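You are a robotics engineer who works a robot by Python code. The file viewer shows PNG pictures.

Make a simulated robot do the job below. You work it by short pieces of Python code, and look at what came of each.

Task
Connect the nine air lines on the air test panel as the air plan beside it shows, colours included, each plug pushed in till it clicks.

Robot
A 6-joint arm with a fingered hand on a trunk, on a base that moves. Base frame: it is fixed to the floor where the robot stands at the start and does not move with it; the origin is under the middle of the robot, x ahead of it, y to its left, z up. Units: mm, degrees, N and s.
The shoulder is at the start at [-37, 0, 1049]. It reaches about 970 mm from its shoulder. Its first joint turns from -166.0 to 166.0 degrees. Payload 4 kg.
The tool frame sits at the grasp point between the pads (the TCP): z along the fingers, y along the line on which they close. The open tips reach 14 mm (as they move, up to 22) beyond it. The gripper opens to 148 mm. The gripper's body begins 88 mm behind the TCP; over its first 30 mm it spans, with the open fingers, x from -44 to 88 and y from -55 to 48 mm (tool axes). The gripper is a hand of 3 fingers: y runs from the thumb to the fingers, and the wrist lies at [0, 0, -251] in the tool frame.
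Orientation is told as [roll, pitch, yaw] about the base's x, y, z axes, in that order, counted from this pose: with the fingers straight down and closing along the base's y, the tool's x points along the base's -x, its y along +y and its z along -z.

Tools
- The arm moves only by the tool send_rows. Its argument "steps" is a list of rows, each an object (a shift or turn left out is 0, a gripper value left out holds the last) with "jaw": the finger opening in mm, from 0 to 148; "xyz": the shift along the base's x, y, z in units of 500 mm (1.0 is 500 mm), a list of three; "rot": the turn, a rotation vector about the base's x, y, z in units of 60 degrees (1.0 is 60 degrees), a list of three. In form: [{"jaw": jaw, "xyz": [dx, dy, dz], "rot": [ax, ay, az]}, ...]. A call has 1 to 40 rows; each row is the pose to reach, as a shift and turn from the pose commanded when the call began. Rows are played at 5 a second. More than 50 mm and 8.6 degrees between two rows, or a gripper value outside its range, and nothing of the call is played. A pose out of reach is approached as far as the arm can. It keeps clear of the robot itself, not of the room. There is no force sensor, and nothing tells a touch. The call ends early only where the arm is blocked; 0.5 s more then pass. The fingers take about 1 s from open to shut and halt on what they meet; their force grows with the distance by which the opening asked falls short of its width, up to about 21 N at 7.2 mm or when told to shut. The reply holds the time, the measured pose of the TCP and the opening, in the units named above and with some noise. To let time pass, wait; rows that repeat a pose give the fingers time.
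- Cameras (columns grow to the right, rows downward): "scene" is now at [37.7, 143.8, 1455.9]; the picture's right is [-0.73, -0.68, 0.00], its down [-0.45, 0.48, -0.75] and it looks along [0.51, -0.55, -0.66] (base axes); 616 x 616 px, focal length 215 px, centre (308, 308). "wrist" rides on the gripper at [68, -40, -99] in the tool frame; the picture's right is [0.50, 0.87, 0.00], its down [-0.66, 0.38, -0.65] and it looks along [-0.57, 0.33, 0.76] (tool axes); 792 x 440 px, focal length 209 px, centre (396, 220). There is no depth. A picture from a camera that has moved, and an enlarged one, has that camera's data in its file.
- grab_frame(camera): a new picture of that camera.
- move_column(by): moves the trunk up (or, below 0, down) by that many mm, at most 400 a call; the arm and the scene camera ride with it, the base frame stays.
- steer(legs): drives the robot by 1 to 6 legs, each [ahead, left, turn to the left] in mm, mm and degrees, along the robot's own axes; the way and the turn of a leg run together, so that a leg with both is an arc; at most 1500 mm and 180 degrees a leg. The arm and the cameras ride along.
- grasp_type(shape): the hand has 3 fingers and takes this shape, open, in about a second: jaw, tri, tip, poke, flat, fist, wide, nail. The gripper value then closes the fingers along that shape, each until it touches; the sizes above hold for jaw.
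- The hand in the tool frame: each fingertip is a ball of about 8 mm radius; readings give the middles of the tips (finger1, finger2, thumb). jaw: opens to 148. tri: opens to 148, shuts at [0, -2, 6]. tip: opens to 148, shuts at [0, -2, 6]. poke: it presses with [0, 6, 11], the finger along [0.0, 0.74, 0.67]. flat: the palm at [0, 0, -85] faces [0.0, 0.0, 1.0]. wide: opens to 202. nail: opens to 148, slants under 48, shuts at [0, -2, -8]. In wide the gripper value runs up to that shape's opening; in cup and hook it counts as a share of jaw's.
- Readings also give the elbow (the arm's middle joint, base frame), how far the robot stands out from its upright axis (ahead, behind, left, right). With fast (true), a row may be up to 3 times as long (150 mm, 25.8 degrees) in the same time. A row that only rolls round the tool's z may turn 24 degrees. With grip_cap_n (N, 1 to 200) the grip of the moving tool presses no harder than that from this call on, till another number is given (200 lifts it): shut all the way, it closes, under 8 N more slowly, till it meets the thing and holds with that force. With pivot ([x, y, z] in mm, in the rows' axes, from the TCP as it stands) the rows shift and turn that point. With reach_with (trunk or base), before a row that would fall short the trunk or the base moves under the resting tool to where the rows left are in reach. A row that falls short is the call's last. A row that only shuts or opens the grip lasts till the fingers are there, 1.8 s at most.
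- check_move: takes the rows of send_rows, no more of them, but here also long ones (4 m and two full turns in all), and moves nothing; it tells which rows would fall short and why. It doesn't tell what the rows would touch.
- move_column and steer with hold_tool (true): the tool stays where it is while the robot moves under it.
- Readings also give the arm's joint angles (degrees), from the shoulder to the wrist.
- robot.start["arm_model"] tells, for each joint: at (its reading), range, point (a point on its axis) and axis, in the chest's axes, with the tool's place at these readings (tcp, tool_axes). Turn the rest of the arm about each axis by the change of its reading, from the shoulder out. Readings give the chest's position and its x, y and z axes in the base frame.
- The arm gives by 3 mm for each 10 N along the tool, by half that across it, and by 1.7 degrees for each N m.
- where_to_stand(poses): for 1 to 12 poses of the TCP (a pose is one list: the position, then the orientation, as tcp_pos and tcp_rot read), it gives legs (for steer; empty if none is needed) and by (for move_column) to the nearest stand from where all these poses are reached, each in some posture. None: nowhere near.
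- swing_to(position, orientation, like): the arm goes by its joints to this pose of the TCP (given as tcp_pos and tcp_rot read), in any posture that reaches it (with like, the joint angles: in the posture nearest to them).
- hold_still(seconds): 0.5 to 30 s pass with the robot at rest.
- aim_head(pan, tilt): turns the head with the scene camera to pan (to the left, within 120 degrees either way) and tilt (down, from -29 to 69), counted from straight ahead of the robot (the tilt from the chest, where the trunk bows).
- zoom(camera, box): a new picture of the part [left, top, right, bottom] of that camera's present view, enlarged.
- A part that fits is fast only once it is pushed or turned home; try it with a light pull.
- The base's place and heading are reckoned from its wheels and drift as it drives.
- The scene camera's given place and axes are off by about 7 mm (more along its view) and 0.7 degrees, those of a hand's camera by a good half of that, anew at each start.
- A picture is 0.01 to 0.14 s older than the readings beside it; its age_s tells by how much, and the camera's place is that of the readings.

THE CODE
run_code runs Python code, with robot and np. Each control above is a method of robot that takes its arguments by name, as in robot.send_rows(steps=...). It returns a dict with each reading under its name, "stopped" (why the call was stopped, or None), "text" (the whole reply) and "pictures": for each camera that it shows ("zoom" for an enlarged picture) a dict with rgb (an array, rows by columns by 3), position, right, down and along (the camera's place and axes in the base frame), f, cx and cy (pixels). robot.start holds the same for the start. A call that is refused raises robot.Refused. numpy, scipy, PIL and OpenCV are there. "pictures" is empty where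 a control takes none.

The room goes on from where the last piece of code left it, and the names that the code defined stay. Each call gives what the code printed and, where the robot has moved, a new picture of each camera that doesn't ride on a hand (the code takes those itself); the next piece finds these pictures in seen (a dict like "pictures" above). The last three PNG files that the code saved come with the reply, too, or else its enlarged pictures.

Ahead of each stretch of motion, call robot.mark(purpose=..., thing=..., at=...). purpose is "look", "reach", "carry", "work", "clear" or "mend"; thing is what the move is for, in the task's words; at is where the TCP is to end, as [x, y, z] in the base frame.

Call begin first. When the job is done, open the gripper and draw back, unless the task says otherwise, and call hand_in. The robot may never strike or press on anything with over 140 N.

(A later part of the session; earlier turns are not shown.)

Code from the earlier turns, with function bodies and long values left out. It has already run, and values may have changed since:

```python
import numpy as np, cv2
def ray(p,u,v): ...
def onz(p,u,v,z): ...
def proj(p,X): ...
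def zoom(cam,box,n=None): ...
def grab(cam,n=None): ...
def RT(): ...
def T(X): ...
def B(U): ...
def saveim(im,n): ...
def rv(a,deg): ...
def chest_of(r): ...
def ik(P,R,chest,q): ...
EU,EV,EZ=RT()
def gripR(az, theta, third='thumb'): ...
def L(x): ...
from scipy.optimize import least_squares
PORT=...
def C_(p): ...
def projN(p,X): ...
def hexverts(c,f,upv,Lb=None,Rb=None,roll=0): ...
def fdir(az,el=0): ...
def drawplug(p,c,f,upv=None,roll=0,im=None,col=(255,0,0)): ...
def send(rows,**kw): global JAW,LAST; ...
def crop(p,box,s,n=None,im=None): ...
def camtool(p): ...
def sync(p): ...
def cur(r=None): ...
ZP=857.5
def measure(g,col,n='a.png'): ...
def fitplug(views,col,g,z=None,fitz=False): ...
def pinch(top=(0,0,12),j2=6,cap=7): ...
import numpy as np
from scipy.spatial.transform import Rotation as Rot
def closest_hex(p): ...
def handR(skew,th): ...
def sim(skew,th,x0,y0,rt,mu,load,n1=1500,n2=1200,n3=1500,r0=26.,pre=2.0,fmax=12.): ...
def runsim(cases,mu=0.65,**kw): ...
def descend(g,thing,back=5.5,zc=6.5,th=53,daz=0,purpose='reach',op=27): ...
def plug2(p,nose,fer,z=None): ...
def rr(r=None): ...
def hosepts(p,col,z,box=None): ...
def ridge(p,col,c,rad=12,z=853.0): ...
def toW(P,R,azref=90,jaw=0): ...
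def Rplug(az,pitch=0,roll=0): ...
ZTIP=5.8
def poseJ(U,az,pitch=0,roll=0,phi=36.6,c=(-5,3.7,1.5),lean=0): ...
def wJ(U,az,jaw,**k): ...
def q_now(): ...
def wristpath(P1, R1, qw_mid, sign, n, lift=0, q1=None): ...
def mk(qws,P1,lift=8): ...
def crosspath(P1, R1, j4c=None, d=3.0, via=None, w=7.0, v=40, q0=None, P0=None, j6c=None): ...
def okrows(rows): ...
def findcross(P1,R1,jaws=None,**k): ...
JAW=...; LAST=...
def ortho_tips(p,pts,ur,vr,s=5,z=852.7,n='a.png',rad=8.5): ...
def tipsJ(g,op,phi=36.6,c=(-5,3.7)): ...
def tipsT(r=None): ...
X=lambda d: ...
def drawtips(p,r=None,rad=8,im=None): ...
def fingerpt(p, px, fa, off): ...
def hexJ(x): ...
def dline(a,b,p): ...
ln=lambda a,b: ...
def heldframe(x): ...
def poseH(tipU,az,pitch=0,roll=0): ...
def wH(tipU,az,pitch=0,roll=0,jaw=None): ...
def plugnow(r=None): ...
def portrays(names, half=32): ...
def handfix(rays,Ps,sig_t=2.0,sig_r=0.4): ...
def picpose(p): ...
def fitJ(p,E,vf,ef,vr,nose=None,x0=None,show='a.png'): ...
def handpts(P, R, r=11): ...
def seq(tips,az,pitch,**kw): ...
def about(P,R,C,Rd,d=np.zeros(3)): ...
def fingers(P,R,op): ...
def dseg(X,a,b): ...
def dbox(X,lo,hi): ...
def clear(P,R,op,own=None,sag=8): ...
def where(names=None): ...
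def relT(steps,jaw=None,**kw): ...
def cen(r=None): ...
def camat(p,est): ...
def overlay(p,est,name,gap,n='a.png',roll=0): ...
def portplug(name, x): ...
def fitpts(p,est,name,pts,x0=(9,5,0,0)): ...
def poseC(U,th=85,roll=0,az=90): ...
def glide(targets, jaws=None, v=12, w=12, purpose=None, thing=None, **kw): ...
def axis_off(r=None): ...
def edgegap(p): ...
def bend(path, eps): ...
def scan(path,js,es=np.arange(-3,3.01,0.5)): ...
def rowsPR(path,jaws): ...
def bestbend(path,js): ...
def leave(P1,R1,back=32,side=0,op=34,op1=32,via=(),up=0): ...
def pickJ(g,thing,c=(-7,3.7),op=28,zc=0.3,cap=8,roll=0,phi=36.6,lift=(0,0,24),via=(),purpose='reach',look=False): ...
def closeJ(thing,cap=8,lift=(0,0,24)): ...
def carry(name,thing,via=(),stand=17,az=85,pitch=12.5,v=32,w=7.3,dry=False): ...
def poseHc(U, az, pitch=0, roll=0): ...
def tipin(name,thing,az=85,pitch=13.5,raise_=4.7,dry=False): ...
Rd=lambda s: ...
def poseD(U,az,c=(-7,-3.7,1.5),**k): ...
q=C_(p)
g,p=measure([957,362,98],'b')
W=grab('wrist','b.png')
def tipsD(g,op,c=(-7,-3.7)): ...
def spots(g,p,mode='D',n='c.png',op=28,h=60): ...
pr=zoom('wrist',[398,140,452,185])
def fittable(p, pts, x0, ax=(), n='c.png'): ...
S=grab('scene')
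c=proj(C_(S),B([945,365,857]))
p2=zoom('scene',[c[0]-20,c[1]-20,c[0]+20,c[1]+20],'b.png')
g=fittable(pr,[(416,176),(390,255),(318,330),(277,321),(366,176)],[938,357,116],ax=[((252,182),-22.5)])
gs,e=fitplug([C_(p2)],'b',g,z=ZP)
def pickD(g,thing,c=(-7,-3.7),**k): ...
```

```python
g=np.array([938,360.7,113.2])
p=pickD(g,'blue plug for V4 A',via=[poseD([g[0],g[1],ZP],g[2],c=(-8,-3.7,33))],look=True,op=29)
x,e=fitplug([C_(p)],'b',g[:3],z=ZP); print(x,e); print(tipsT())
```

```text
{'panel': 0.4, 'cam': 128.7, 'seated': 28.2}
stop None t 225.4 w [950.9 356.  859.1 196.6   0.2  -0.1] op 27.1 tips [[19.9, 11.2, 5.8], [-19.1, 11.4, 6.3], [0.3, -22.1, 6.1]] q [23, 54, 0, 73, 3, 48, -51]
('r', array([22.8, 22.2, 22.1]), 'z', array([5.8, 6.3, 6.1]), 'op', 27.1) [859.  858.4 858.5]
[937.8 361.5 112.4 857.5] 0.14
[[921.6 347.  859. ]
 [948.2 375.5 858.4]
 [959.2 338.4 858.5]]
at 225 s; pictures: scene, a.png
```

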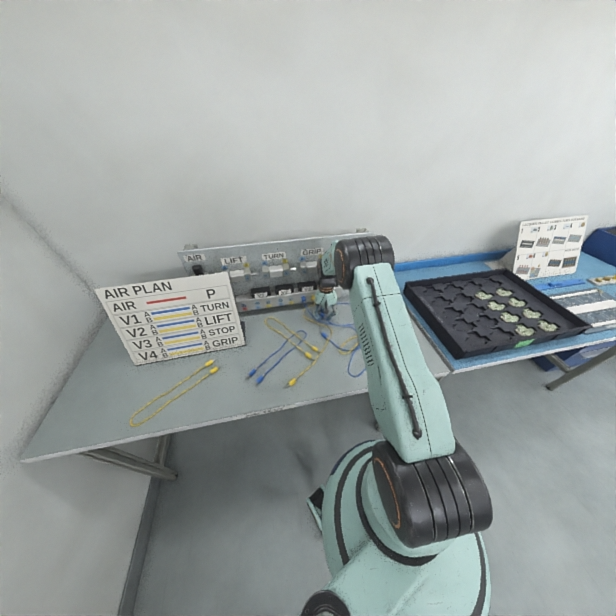

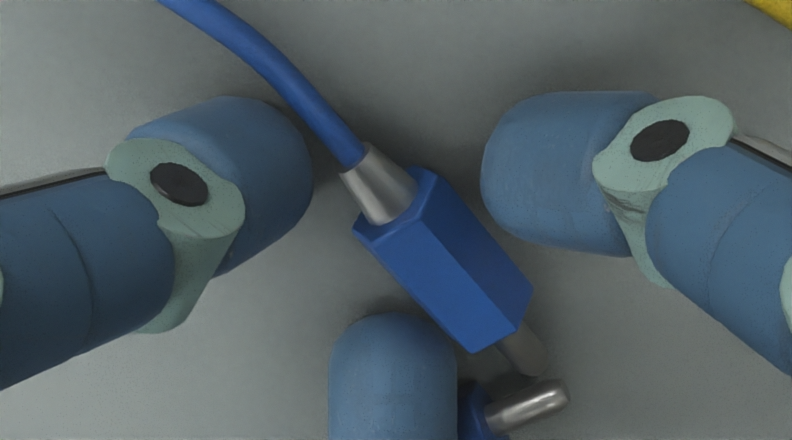

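```python
ZJ=[352,178,462,264]
def closeJ(thing,cap=8,lift=(0,0,24)):
    r=send([dict(jaw=5),dict(jaw=5)],grip_cap_n=cap); print(rr())
    d=lift[0]*EU+lift[1]*EV
    robot.mark(purpose='carry',thing=thing,at=L(cur()[0]+d+EZ*lift[2]))
    r=send([dict(jaw=5,xyz=X(d*s*s+EZ*lift[2]*s)) for s in (0.05,0.18,0.45,0.78,1)]); print(rr())
    p=zoom('wrist',ZJ); crop(p,(250,80,600,400),2.5,'a.png'); return p
pz=closeJ('blue plug for V4 A',lift=(6,-4,28))
```

```text
stop None t 226.4 w [950.8 355.9 858.7 196.6   0.3  -0.1] op 19.6 tips [[14.9, 8.1, 5.6], [-12.3, 3.1, 2.9], [0.2, -13.7, 4.2]] q [23, 54, 0, 73, 3, 48, -51]
('r', array([17. , 12.7, 13.7]), 'z', array([5.6, 2.9, 4.2]), 'op', 19.6)
stop None t 227.9 w [957.7 351.9 886.9 196.6   0.3  -0.1] op 16.5 tips [[11.6, 5.8, 3.9], [-10.8, 4.5, 3.8], [0.3, -11.7, 3.7]] q [23, 51, 0, 75, 3, 50, -51]
('r', array([13. , 11.7, 11.7]), 'z', array([3.9, 3.8, 3.7]), 'op', 16.5)
at 228 s; pictures: scene, a.png
```

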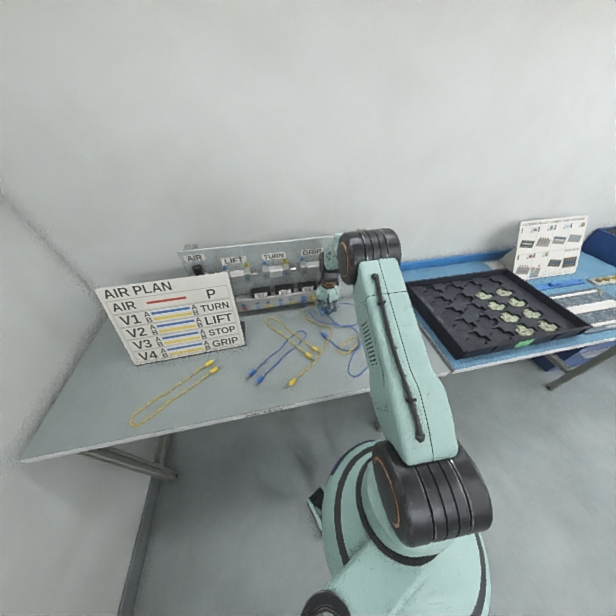

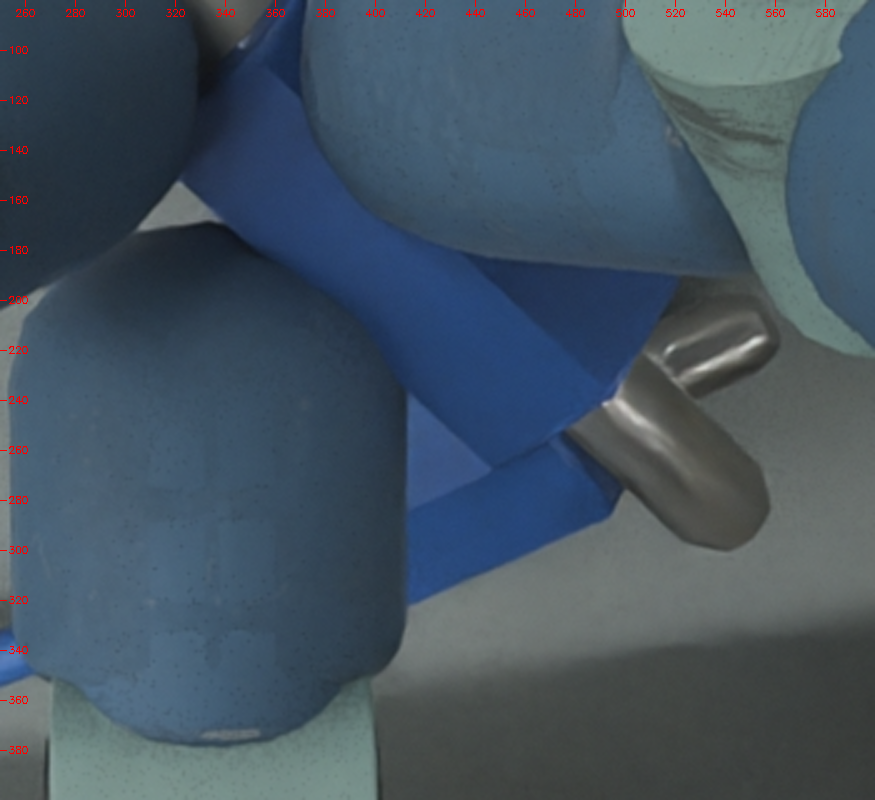

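```python
RJ0=Rplug(0).T@gripR(83.4,0,'f1')
def fitD(p,tip,corners,edges=(),x0=None,n='c.png'):
    # tip: pixel of the middle of the nose's rounded end (3 mm behind the tip); corners: body corners; edges: points on long edges
    q=camtool(p); sc=q['f']/1003; corners=np.array(corners,float).reshape(-1,2)
    def res(x):
        Vt=hexJ(x); V=projN(q,Vt); f=(Vt[12]-Vt[13])/51; r=list(proj(q,Vt[12]-3.5*f)-tip)
        for c in corners: D=V[:12]-c; r+=list(D[np.linalg.norm(D,axis=1).argmin()])
        for e in edges: d=np.array([dline(V[k],V[6+k],e) for k in range(6)]); r.append(d[np.abs(d).argmin()])
        return np.r_[np.array(r)/sc/0.9,(x[1]-2.7)/1.0,(x[3]-3)/3,x[4]/5,x[5]/20]
    s=least_squares(res,[7.3,2.8,-2.5,3,0,-5] if x0 is None else x0,loss='soft_l1',f_scale=2)
    print('in hand',s.x,'cost',round(s.cost,1))
    im=p['rgb'].copy(); V=projN(q,hexJ(s.x)); ln=lambda a,b:cv2.line(im,tuple(np.round(a).astype(int).tolist()),tuple(np.round(b).astype(int).tolist()),(255,0,0),1,cv2.LINE_AA)
    for i in range(6): ln(V[i],V[(i+1)%6]); ln(V[6+i],V[6+(i+1)%6]); ln(V[i],V[6+i])
    ln(V[12],V[13]); saveim(im,n); return s.x
XJ=fitD(pz,(534,276),[(494,238),(447,268),(357,106)],[(437,182),(414,237),(325,153),(370,117)])
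HT,HR=heldframe(XJ); print(plugnow())
pt=PORT['V4A']
for az in (90,93,96,99):
    print(az,[(pi,float(clear(*poseH(pt+[0,4,0.3],az,pi),6)['panel'])) for pi in (7,9,11,13,15)])
```

```text
in hand [ 8.5  4.2 -2.4  7.8  7.6  5. ] cost 6.1
(array([928.7, 379.6, 888.1]), np.float64(121.0), np.float64(7.7))
90 [(7, -7.7), (9, -6.1), (11, -4.4), (13, -2.8), (15, -1.2)]
93 [(7, -9.6), (9, -7.9), (11, -6.3), (13, -4.7), (15, -3.1)]
96 [(7, -11.4), (9, -9.8), (11, -8.2), (13, -6.6), (15, -5.0)]
99 [(7, -11.8), (9, -11.5), (11, -10.1), (13, -8.5), (15, -7.0)]
at 228 s; pictures: c.png
```

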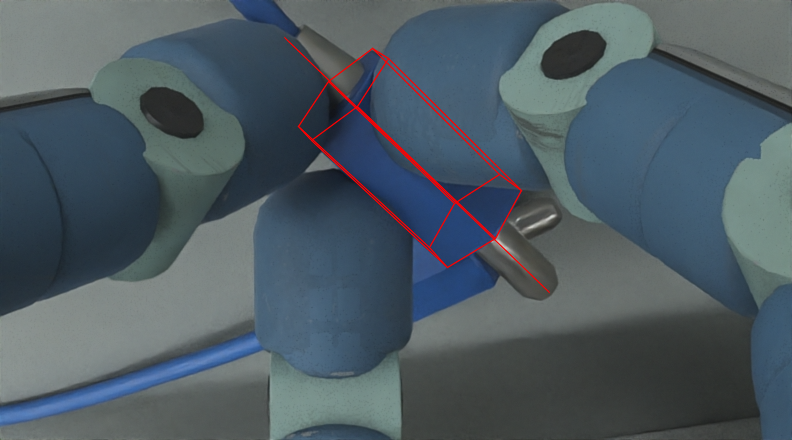

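```python
S=grab('scene'); c=proj(C_(S),B([935,365,888])); p2=zoom('scene',[c[0]-15,c[1]-15,c[0]+15,c[1]+15])
P,R=cur(); q=C_(p2); im=p2['rgb'].copy()
for xx,col in ((XJ,(255,0,0)),([7.3,2.8,-2.5,3,0,0],(0,255,0))):
    V=projN(q,hexJ(np.array(xx,float))@R.T+P); cv2.line(im,tuple(np.round(V[12]).astype(int).tolist()),tuple(np.round(V[13]).astype(int).tolist()),col,1,cv2.LINE_AA)
for t in LAST['fingertips']:
    c=proj(q,P+R@np.array(t)); cv2.circle(im,tuple(np.round(c).astype(int).tolist()),int(8*q['f']/((P-q['position'])@q['along'])),(255,255,0),1)
saveim(im,'a.png')
for az in (90,86,83,80):
    print(az,[(pi,float(clear(*poseH(pt+[0,4,0.3],az,pi),6)['panel'])) for pi in (7,9,11,13,15)])
```

```text
90 [(7, -7.7), (9, -6.1), (11, -4.4), (13, -2.8), (15, -1.2)]
86 [(7, -5.2), (9, -3.6), (11, -2.0), (13, -0.4), (15, 1.2)]
83 [(7, -3.3), (9, -1.7), (11, -0.1), (13, 1.5), (15, 3.1)]
80 [(7, -1.5), (9, 0.1), (11, 1.7), (13, 3.3), (15, 4.8)]
at 228 s; pictures: a.png
```

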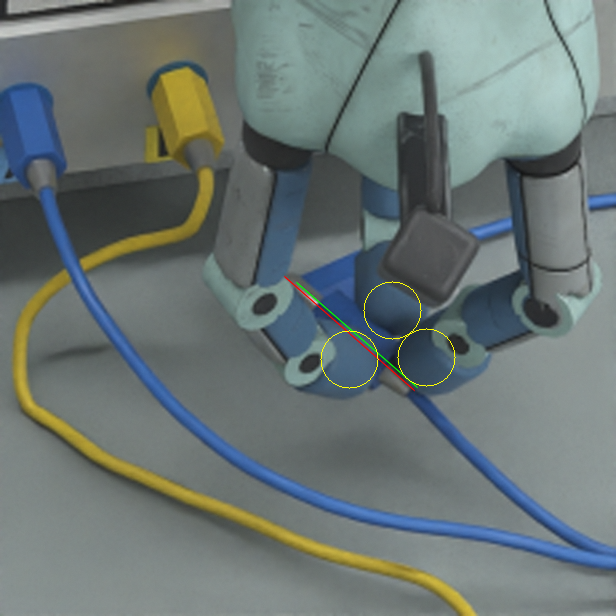

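```python
ZT2=[385,205,475,275]
def carry(name,thing,via=(),stand=9,az=84,pitch=10.5,v=32,w=7.3,dry=False):
    pt=PORT[name]; fa=RT()@Rplug(az,pitch)[:,0]
    T_=list(via)+[poseH(pt-(stand+16)*fa,az,pitch),poseH(pt-stand*fa,az,pitch)]
    path,jj=glide(T_,v=v,w=w,dry=True); cl=[clear(*x,8) for x in path]
    q=q_now(); ch=chest_of(LAST); Q=[]
    for x in path: q,ok=ik(*x,ch,q); Q.append(q if ok else q*np.nan)
    Q=np.array(Q)
    print(len(path),'rows',{k:float(min(c[k] for c in cl)) for k in ('panel','cam','seated','table')},'tip v max',max(T(x[0]+x[1]@HT)[1] for x in path).round(0),'q',Q.min(0).round(0),Q.max(0).round(0))
    rows=rowsPR(path,JAW)
    if dry or not okrows(rows): print(robot.check_move(steps=rows)['text'][:300]); return
    robot.mark(purpose='carry',thing=thing,at=L(T_[-1][0])); send(rows); print(rr())
    p=zoom('wrist',ZJ); crop(p,(250,80,700,440),2.2,'a.png'); grab('wrist','b.png'); return p
LAST.pop('est',None)
pz=carry('V4A','blue plug for V4 A',via=[poseHc([952,358,905],105,8)])
```

```text
7 rows {'panel': 11.2, 'cam': 88.4, 'seated': 16.0, 'table': 34.6} tip v max 413.0 q [ 24.  47.  71.   3.  49. -48.] [ 24.  50.  77.   3.  52. -15.]
stop None t 229.8 w [967.8 375.  920.9 159.4   0.7  -2.5] op 16.6 tips [[11.3, 5.3, 3.9], [-11.1, 5.3, 3.7], [-0.1, -9.7, 3.5]] q [24, 50, 0, 70, 2, 53, -15]
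('r', array([12.5, 12.3,  9.7]), 'z', array([3.9, 3.7, 3.5]), 'op', 16.6)
at 230 s; pictures: scene, a.png, b.png
```

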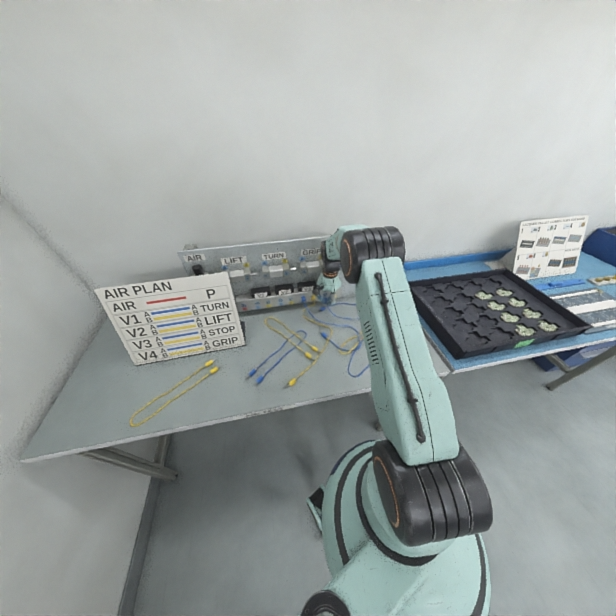

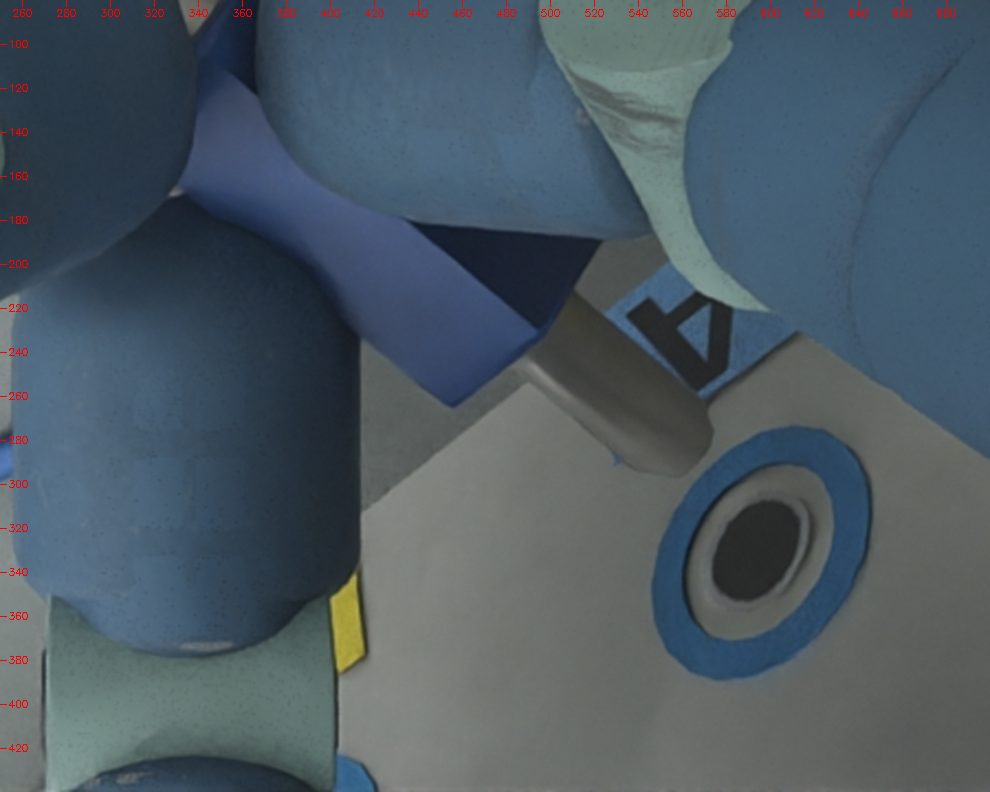

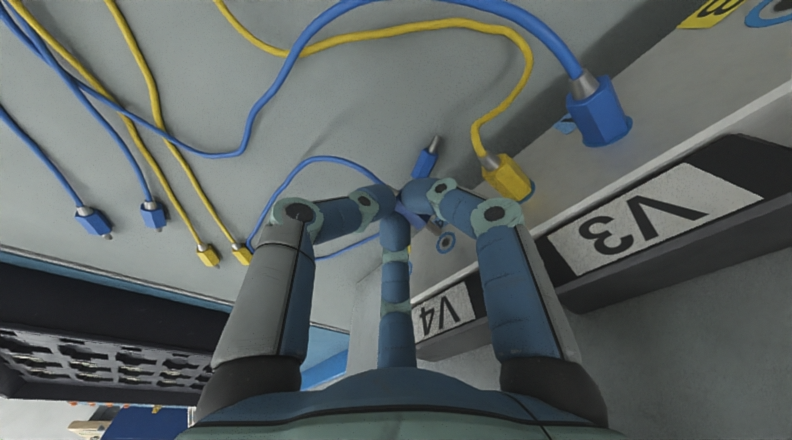

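```python
XJ=fitD(pz,(549,268),[(495,232),(456,265),(351,112)],[(437,180),(415,232),(333,167),(367,125)],x0=XJ)
HT,HR=heldframe(XJ); est=where(['V4A']); print(plugnow(),plugnow()[0]-pt)
tJ=(np.array(LAST['fingertips'])-[0,0,ZTIP])@RJ0.T; Rp=Rot.from_euler('ZYX',[XJ[3],-XJ[4],0],degrees=True).as_matrix(); print((tJ-XJ[:3])@Rp)
S=grab('scene'); c=proj(C_(S),B([962,395,924])); p2=zoom('scene',[c[0]-15,c[1]-15,c[0]+15,c[1]+15],'a.png')
```

```text
in hand [11.2  2.9 -5.5 13.9  9.6  4.5] cost 16.1
V4A [-1.4 -0.   1.7] 0.86 0.57
fix (table axes) [ 0.9 -1.1 -0.5] [ 0.  0. -0.] cost 0.3
(array([961.5, 415.7, 921.3]), np.float64(90.0), np.float64(12.1)) [-1.  -6.3 -4.8]
[[ -6.8  11.9   8.7]
 [ -3.2 -10.2   8.3]
 [-19.5  -1.8  11.2]]
at 230 s; pictures: c.png, a.png
```

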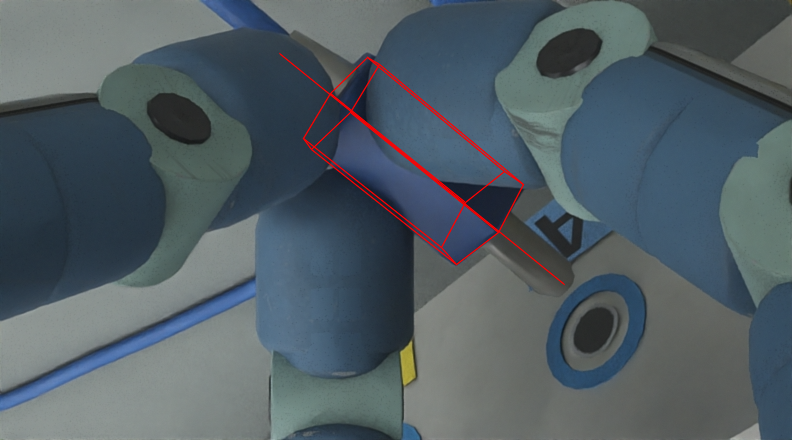

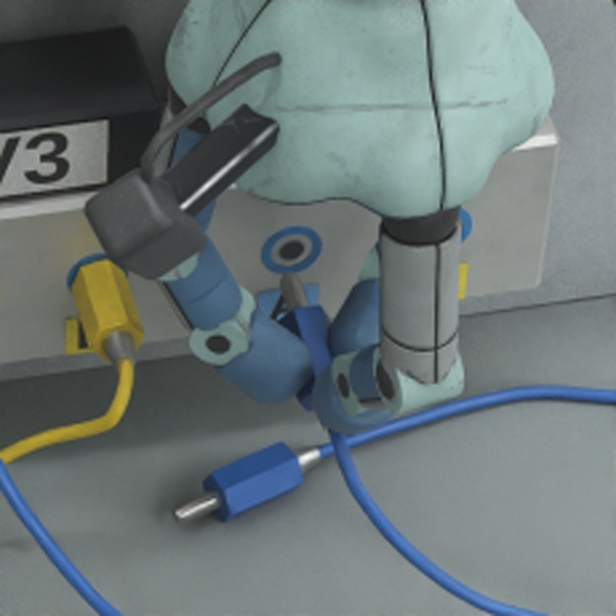

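```python
ph=zoom('scene',[c[0]-6,c[1]-10,c[0]+6,c[1]+2]); crop(ph,(0,0,616,616),1.3,'a.png')
pw=zoom('wrist',[415,212,470,262]); crop(pw,(150,0,650,440),1.8,'b.png')
```

```text
at 230 s; pictures: a.png, b.png
```

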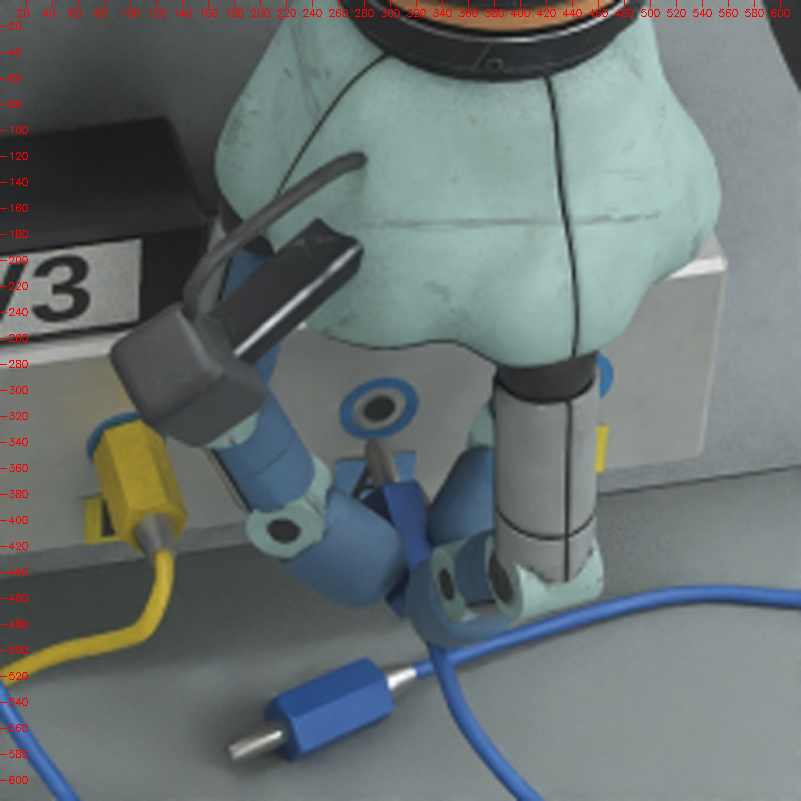

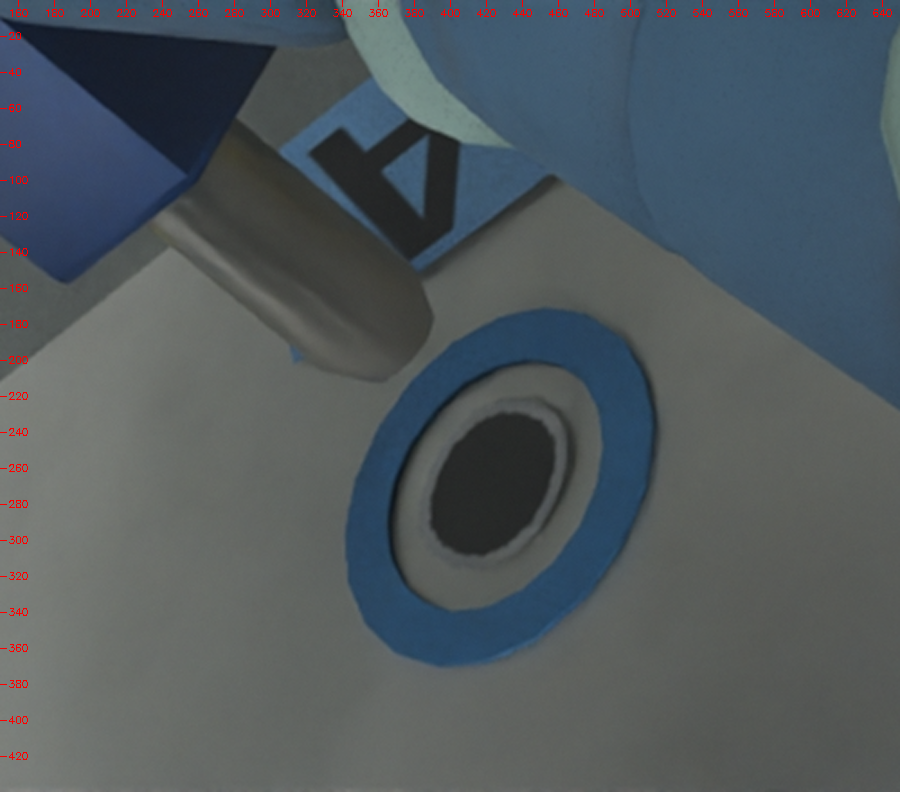

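```python
def reltip(name,views,prior=None,sp=2.5):
    X0=B(PORT[name]); A=[];b=[]
    for q,tip,port,sd in views:
        J=np.array([(proj(q,X0+e*0.1)-proj(q,X0))/0.1 for e in (EU,EV,EZ)]).T; A.append(J/sd); b.append((np.array(tip,float)-port)/sd)
        print('sight',(RT()@ray(q,*port)[1]).round(2))
    if prior is not None: A.append(np.eye(3)/sp); b.append(np.array(prior)/sp)
    A=np.vstack(A); b=np.concatenate(b); x=np.linalg.lstsq(A,b,rcond=None)[0]
    for it in range(3):
        rs=[(np.array(tip,float)-port-(proj(q,X0+RT().T@x)-proj(q,X0)))/sd for q,tip,port,sd in views]
        if prior is not None: rs.append((np.array(prior)-x)/sp)
        x=x+np.linalg.lstsq(A,np.concatenate(rs),rcond=None)[0]
    print('tip - port',x,'sd',np.sqrt(np.diag(np.linalg.inv(A.T@A))),'res',np.concatenate(rs)); return x
x=reltip('V4A',[(camat(pw,est),(366,186),(425,268),2.5),(C_(ph),(289,342),(291,313.5),1.0)])
```

```text
sight [ 0.4  0.7 -0.6]
sight [ 0.2  0.7 -0.7]
tip - port [ -3.4 -10.7  -0.4] sd [0.7 1.3 1.2] res [0.3 0.5 0.  0.8]
at 230 s; pictures: none, as the robot has not moved
```

```python
robot.mark(purpose='work',thing='blue plug into V4 A',at=L(cur()[0]+13*EV))
r=relT([(2,3,0.2),(3.1,7,0.5),(3.1,8.7,0.5)]); print(rr())
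def look2(name):
    Wd=grab('wrist'); cw=proj(C_(Wd),B(PORT[name])); pw=zoom('wrist',[cw[0]-35,cw[1]-30,cw[0]+20,cw[1]+20])
    S=grab('scene'); c=proj(C_(S),B(PORT[name])); ph=zoom('scene',[c[0]-12,c[1]-10,c[0]+12,c[1]+14])
    crop(pw,(150,0,650,440),1.8,'a.png'); crop(ph,(180,140,440,400),3,'b.png'); return pw,ph
pw,ph=look2('V4A')
```

```text
stop None t 230.8 w [970.5 383.7 922.5 159.5   0.6  -2.6] op 16.1 tips [[10.5, 6.2, 3.7], [-11.1, 5.3, 3.7], [-0.1, -9.7, 3.5]] q [24, 52, 0, 67, 2, 54, -15]
('r', array([12.2, 12.3,  9.7]), 'z', array([3.7, 3.7, 3.5]), 'op', 16.1)
at 231 s; pictures: scene, a.png, b.png
```

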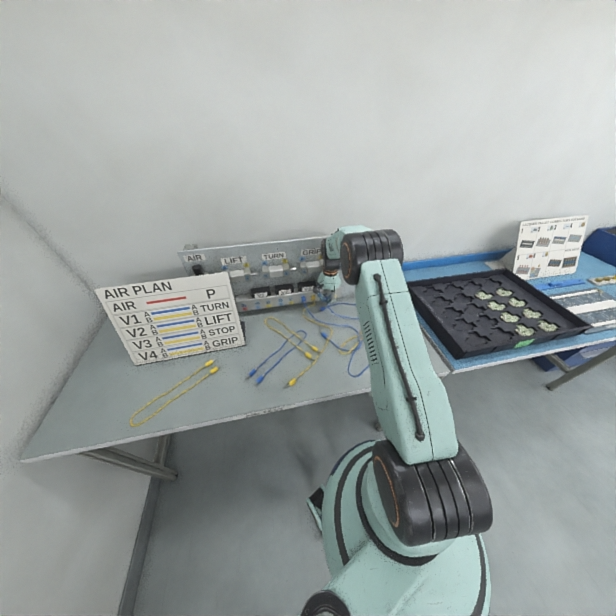

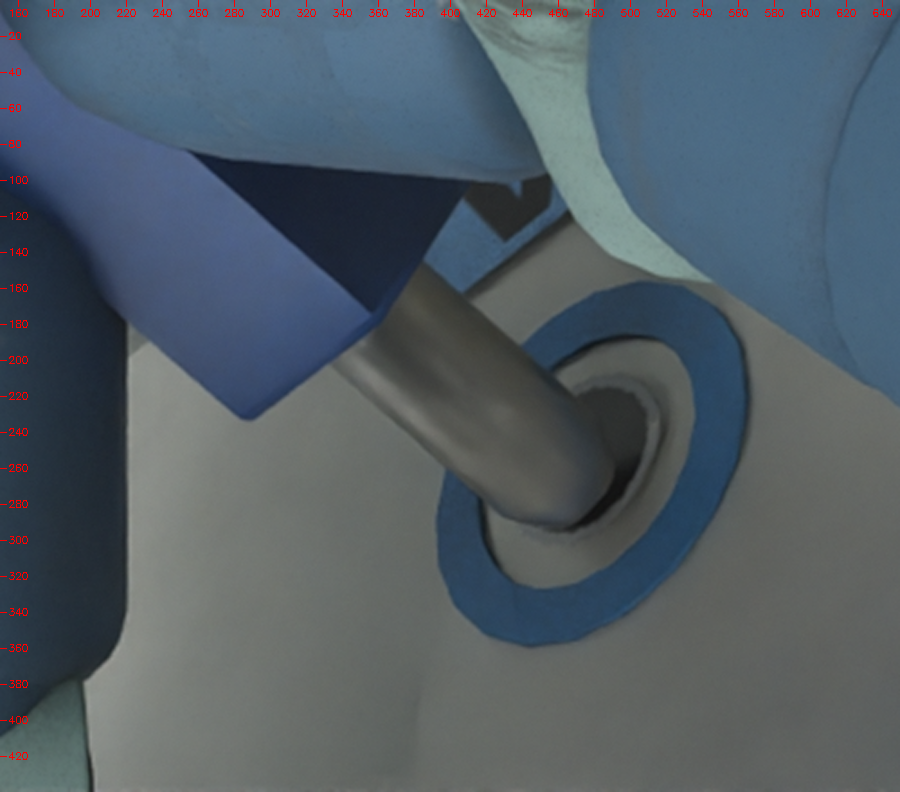

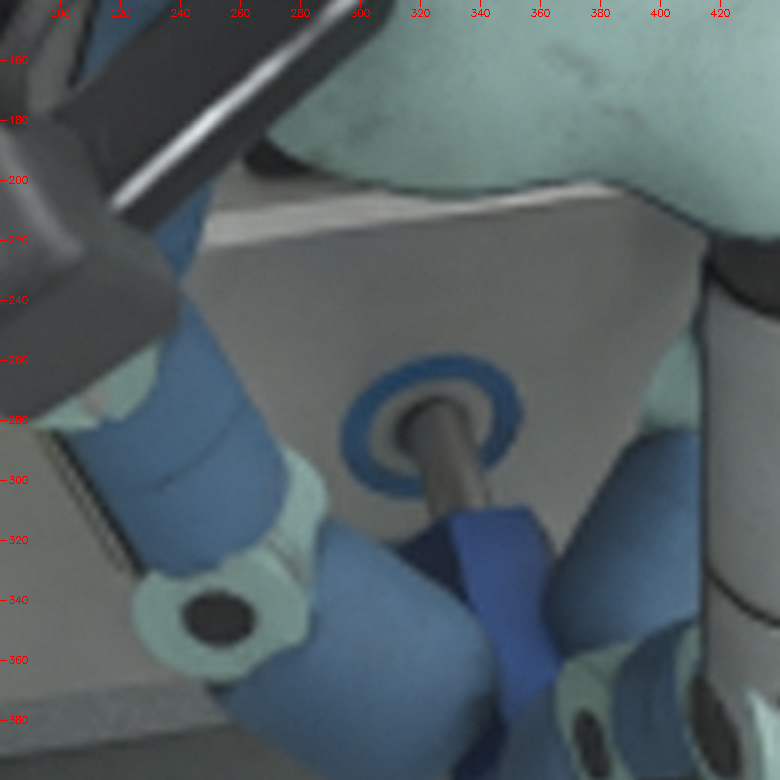

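```python
sync(pw); est=cur()
x=reltip('V4A',[(camat(pw,est),(468,267),(476,254),2.5),(C_(ph),(326,279),(324,282),1.0)],prior=(0,-1.5,-0.4),sp=1.2)
du,dz=-x[0],-x[2]-0.3
r=relT([(du,0,dz),(du,1.5,dz+0.2),(du+0.1,3.2,dz+0.5),(du+0.2,5,dz+0.8)]); print(rr())
pw,ph=look2('V4A')
```

```text
sight [ 0.4  0.6 -0.7]
sight [ 0.2  0.7 -0.7]
tip - port [ 0.4 -0.7  1.5] sd [0.4 0.7 0.7] res [-0.4  0.1 -0.5 -0.6 -0.4 -0.6 -1.5]
stop None t 232.1 w [970.4 387.3 921.1 159.5   0.6  -2.5] op 16.4 tips [[10.9, 4.6, 3.9], [-10.8, 4.6, 5.1], [-0.2, -11.0, 3.3]] q [24, 52, 0, 65, 2, 55, -15]
('r', array([11.8, 11.7, 11. ]), 'z', array([3.9, 5.1, 3.3]), 'op', 16.4)
at 232 s; pictures: scene, a.png, b.png
```

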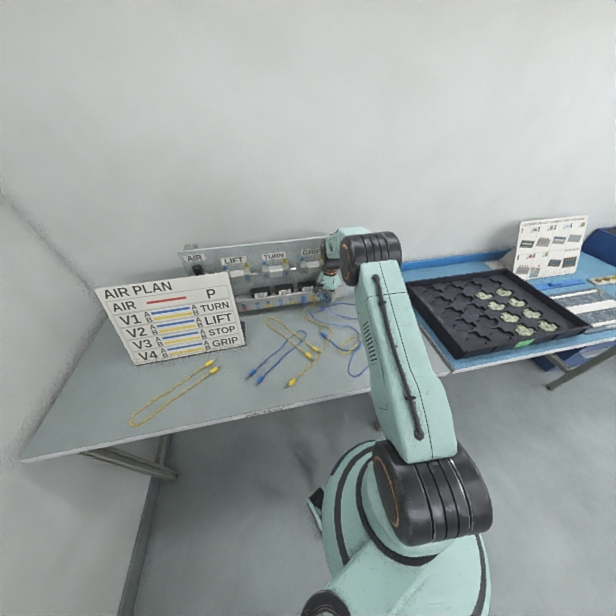

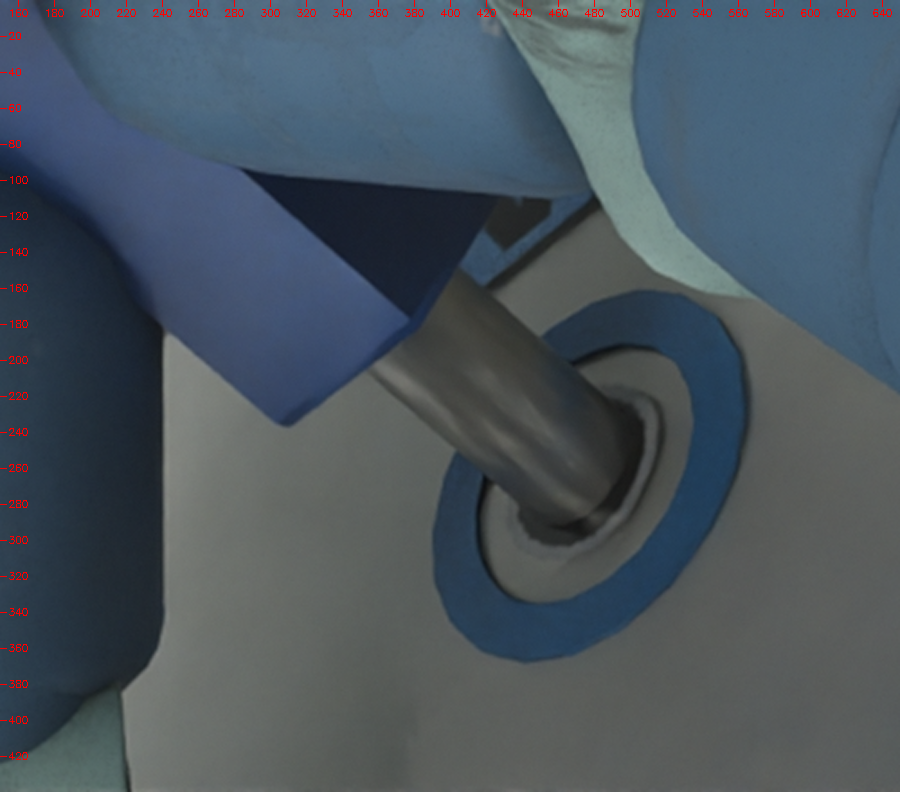

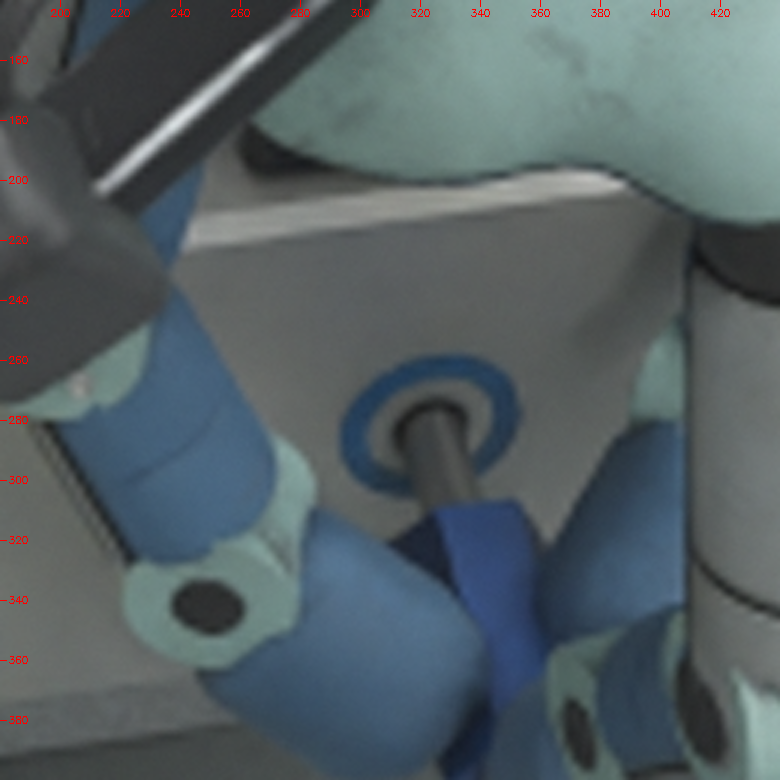

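```python
P,R=cur(); print(clear(P+2*EV+3.5*EZ,R,6))
r=relT([(0,1.3,0.6),(0.1,2.4,1.8),(0.2,3,3),(0.2,3,3.5)]); print(rr())
pw,ph=look2('V4A'); pz=zoom('wrist',ZJ,'c.png')
```

```text
{'panel': np.float64(-4.2), 'cam': np.float64(71.7), 'seated': np.float64(17.5), 'own': None, 'table': np.float64(65.7)}
stop None t 233.2 w [971.2 389.  923.4 159.5   0.5  -2.3] op 16.5 tips [[10.9, 4.6, 3.9], [-11.1, 2.8, 4.1], [-0.3, -11.5, 2.8]] q [24, 53, 0, 64, 2, 56, -15]
('r', array([11.8, 11.4, 11.5]), 'z', array([3.9, 4.1, 2.8]), 'op', 16.5)
at 233 s; pictures: scene, a.png, b.png, c.png
```

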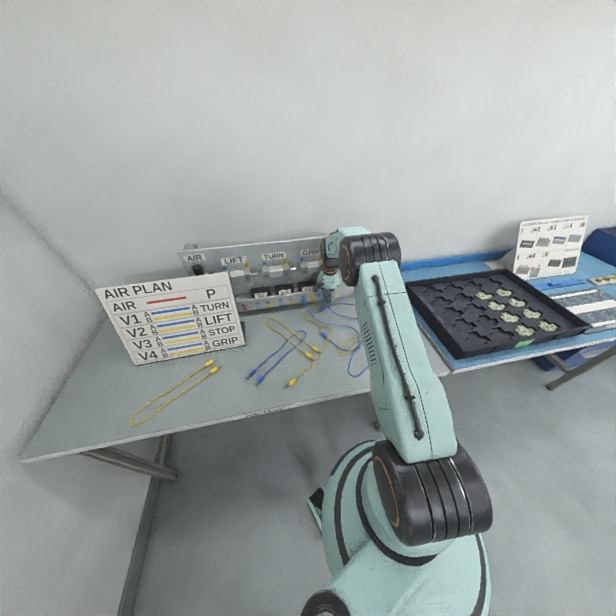

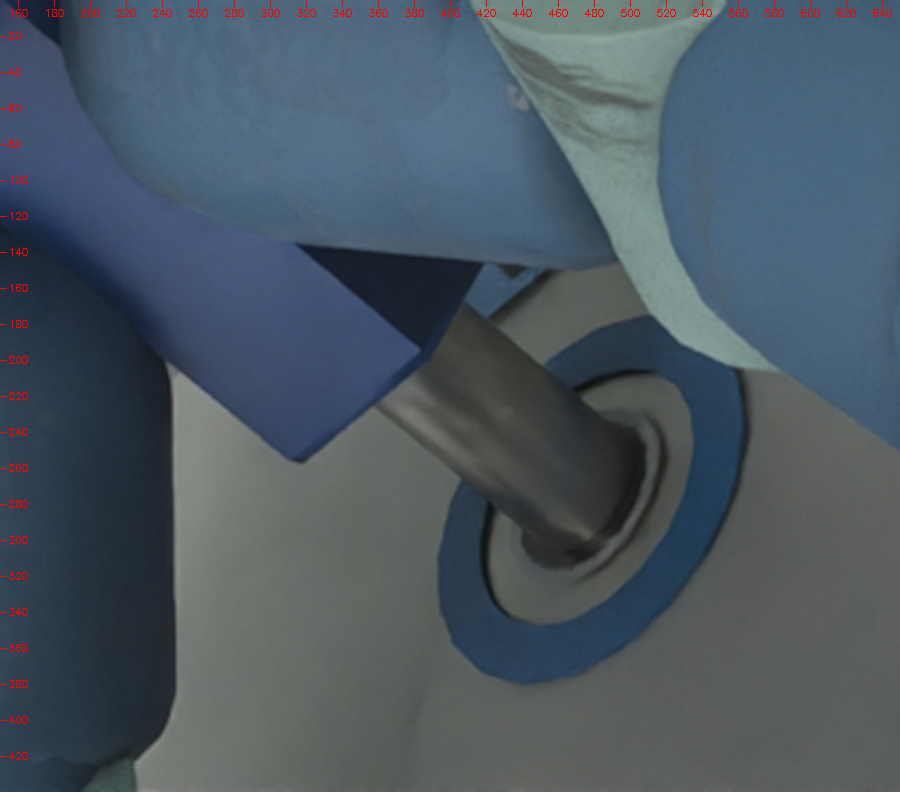

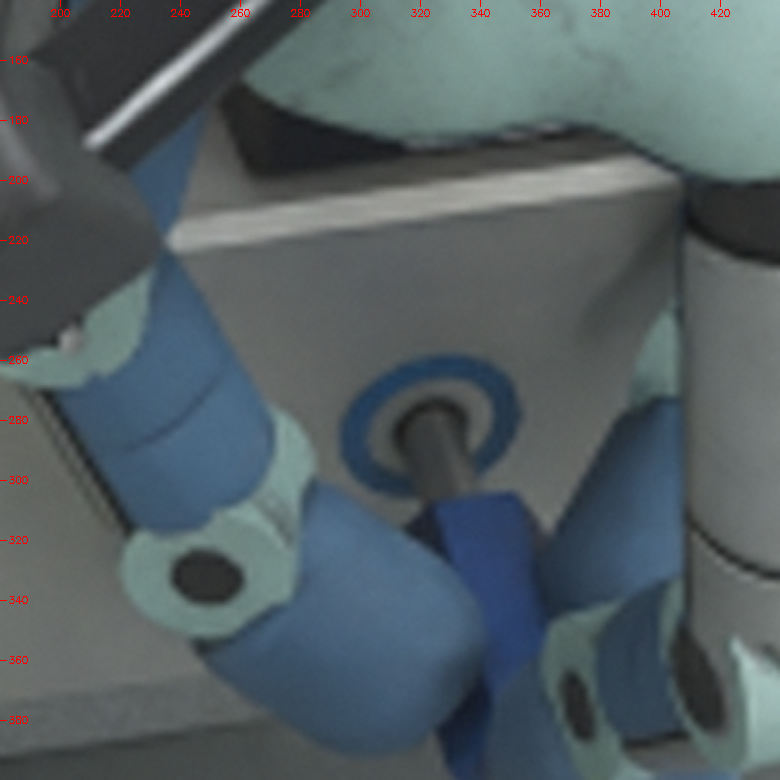

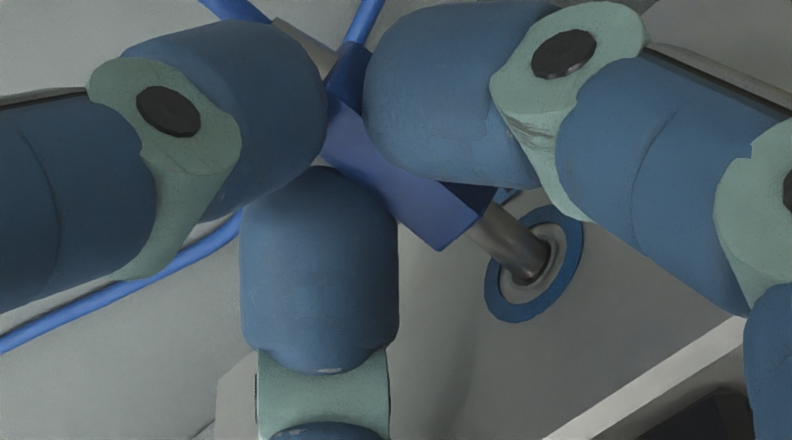

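```python
est=where(['V4A'])
crop(pz,(290,20,600,330),2.8,'b.png')
xs=fitpts(pz,est,'V4A',[(480,213),(441,250.5),(329,96)],x0=(12,10,-3,0))
```

```text
V4A [-1.  -0.   1.3] 0.69 0.28
fix (table axes) [ 0.4 -0.7 -0.4] [ 0.  0. -0.] cost 0.1
gap,pitch,yaw,roll [16.   1.4 -3.4 -6.5] res 4.7
at 233 s; pictures: b.png, a.png
```

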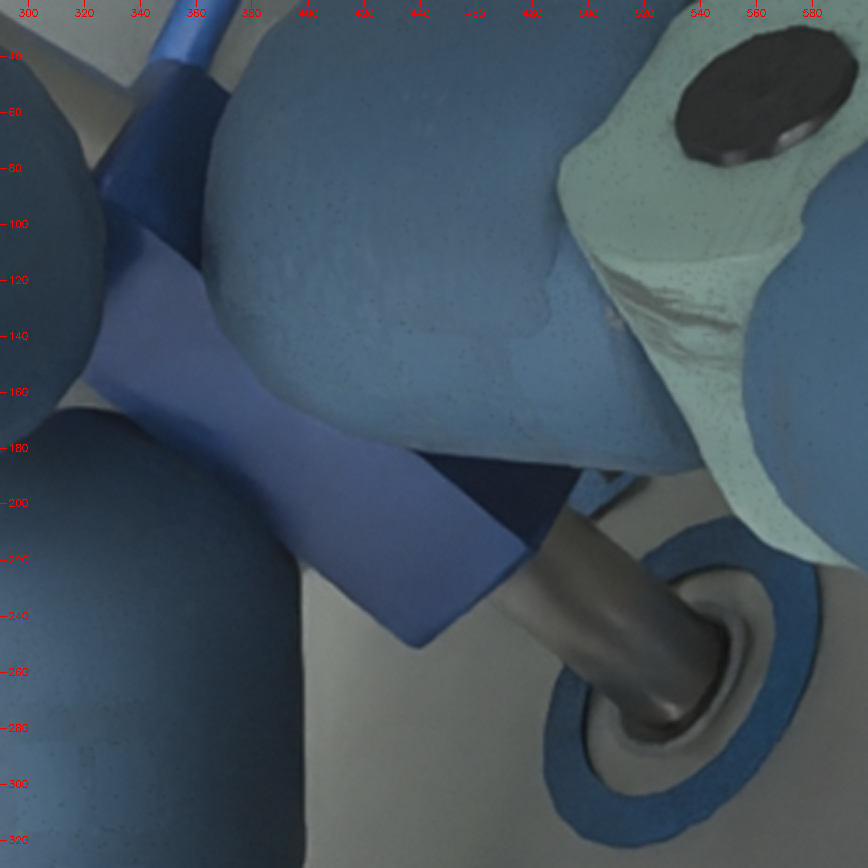

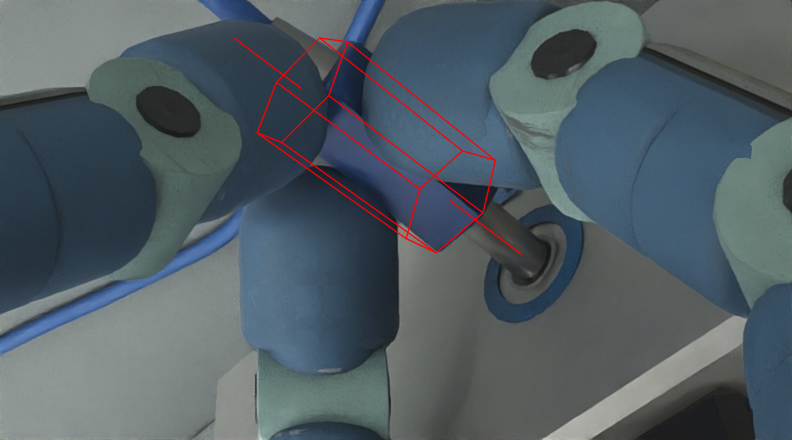

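```python
def fitport(p,est,name,lines,verts,x0=(12,8,-3,0),n='a.png'):
    q=camat(p,est)
    def res(x):
        c,f=portplug(name,x); V=projN(q,hexverts(c,f,EZ,roll=x[3])); r=[]
        for (a,b),pts in lines: r+=[dline(V[a],V[b],e) for e in pts]
        for k,e in verts: r+=list(V[k]-e)
        return np.array(r)
    s=least_squares(res,x0); C=np.linalg.inv(s.jac.T@s.jac); print('gap,pitch,yaw,roll',s.x,'sd',np.sqrt(np.diag(C)),'res',np.abs(s.fun).max().round(1))
    c,f=portplug(name,s.x); saveim(drawplug(q,c,f,roll=s.x[3]),n); return s.x
xs=fitport(pz,est,'V4A',[((1,7),[(343,102),(361,115),(437,181)]),((2,8),[(320,156),(398,219)]),((1,0),[(498,187)]),((0,6),[(372,53),(362,45)])],[(1,(480.5,216)),(2,(439,252.5))])
```

```text
gap,pitch,yaw,roll [12.  15.2  0.9  1.8] sd [0.3 1.6 0.8 0.8] res 1.0
at 233 s; pictures: a.png
```

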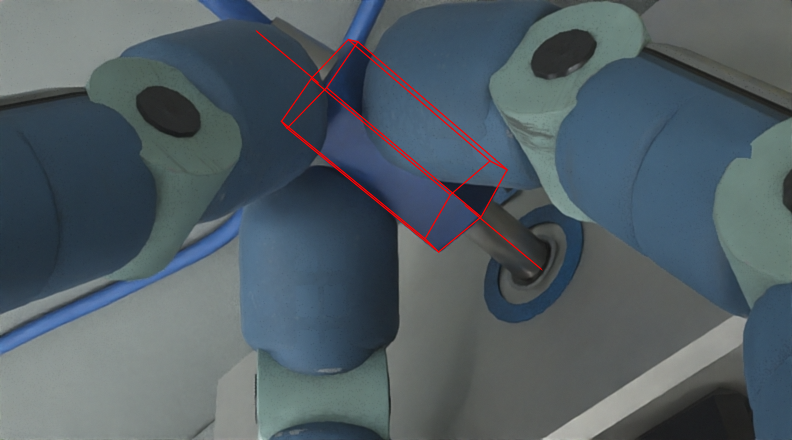

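```python
LAST.pop('est',None); P,R=cur(); C=P+R@[0,0,ZTIP]
path=[about(P,R,C,rv(EU,a),-b*EV+c*EZ) for a,b,c in ((1,0.7,0),(3.5,1.8,0.7),(7,4,2),(11,7,3.5))]
print([clear(*x,j,'V4A',15) for x,j in zip(path,[22,28,34,36])])
r=send(rowsPR(path,[22,28,34,36])); print(rr())
pz=zoom('wrist',[340,170,480,270],'a.png'); W=grab('wrist','b.png')
```

```text
[{'panel': np.float64(-6.2), 'cam': np.float64(74.4), 'seated': np.float64(11.6), 'own': array([ 1.1,  0.5, -1.6]), 'table': np.float64(63.9)}, {'panel': np.float64(-4.3), 'cam': np.float64(80.1), 'seated': np.float64(9.8), 'own': array([ 4.1,  3. , -0.8]), 'table': np.float64(63.5)}, {'panel': np.float64(-0.3), 'cam': np.float64(88.6), 'seated': np.float64(8.8), 'own': array([7.4, 5.9, 0.1]), 'table': np.float64(63.0)}, {'panel': np.float64(6.1), 'cam': np.float64(98.6), 'seated': np.float64(10.2), 'own': array([9.2, 7.8, 0.8]), 'table': np.float64(62.6)}]
stop None t 234.4 w [970.8 384.7 927.6 158.8   4.5 -12.8] op 36.4 tips [[22.0, 12.2, 4.9], [-22.7, 13.7, 6.4], [0.0, -26.1, 5.2]] q [25, 45, 0, 81, 5, 36, -17]
('r', array([25.2, 26.5, 26.1]), 'z', array([4.9, 6.4, 5.2]), 'op', 36.4)
at 234 s; pictures: scene, a.png, b.png
```

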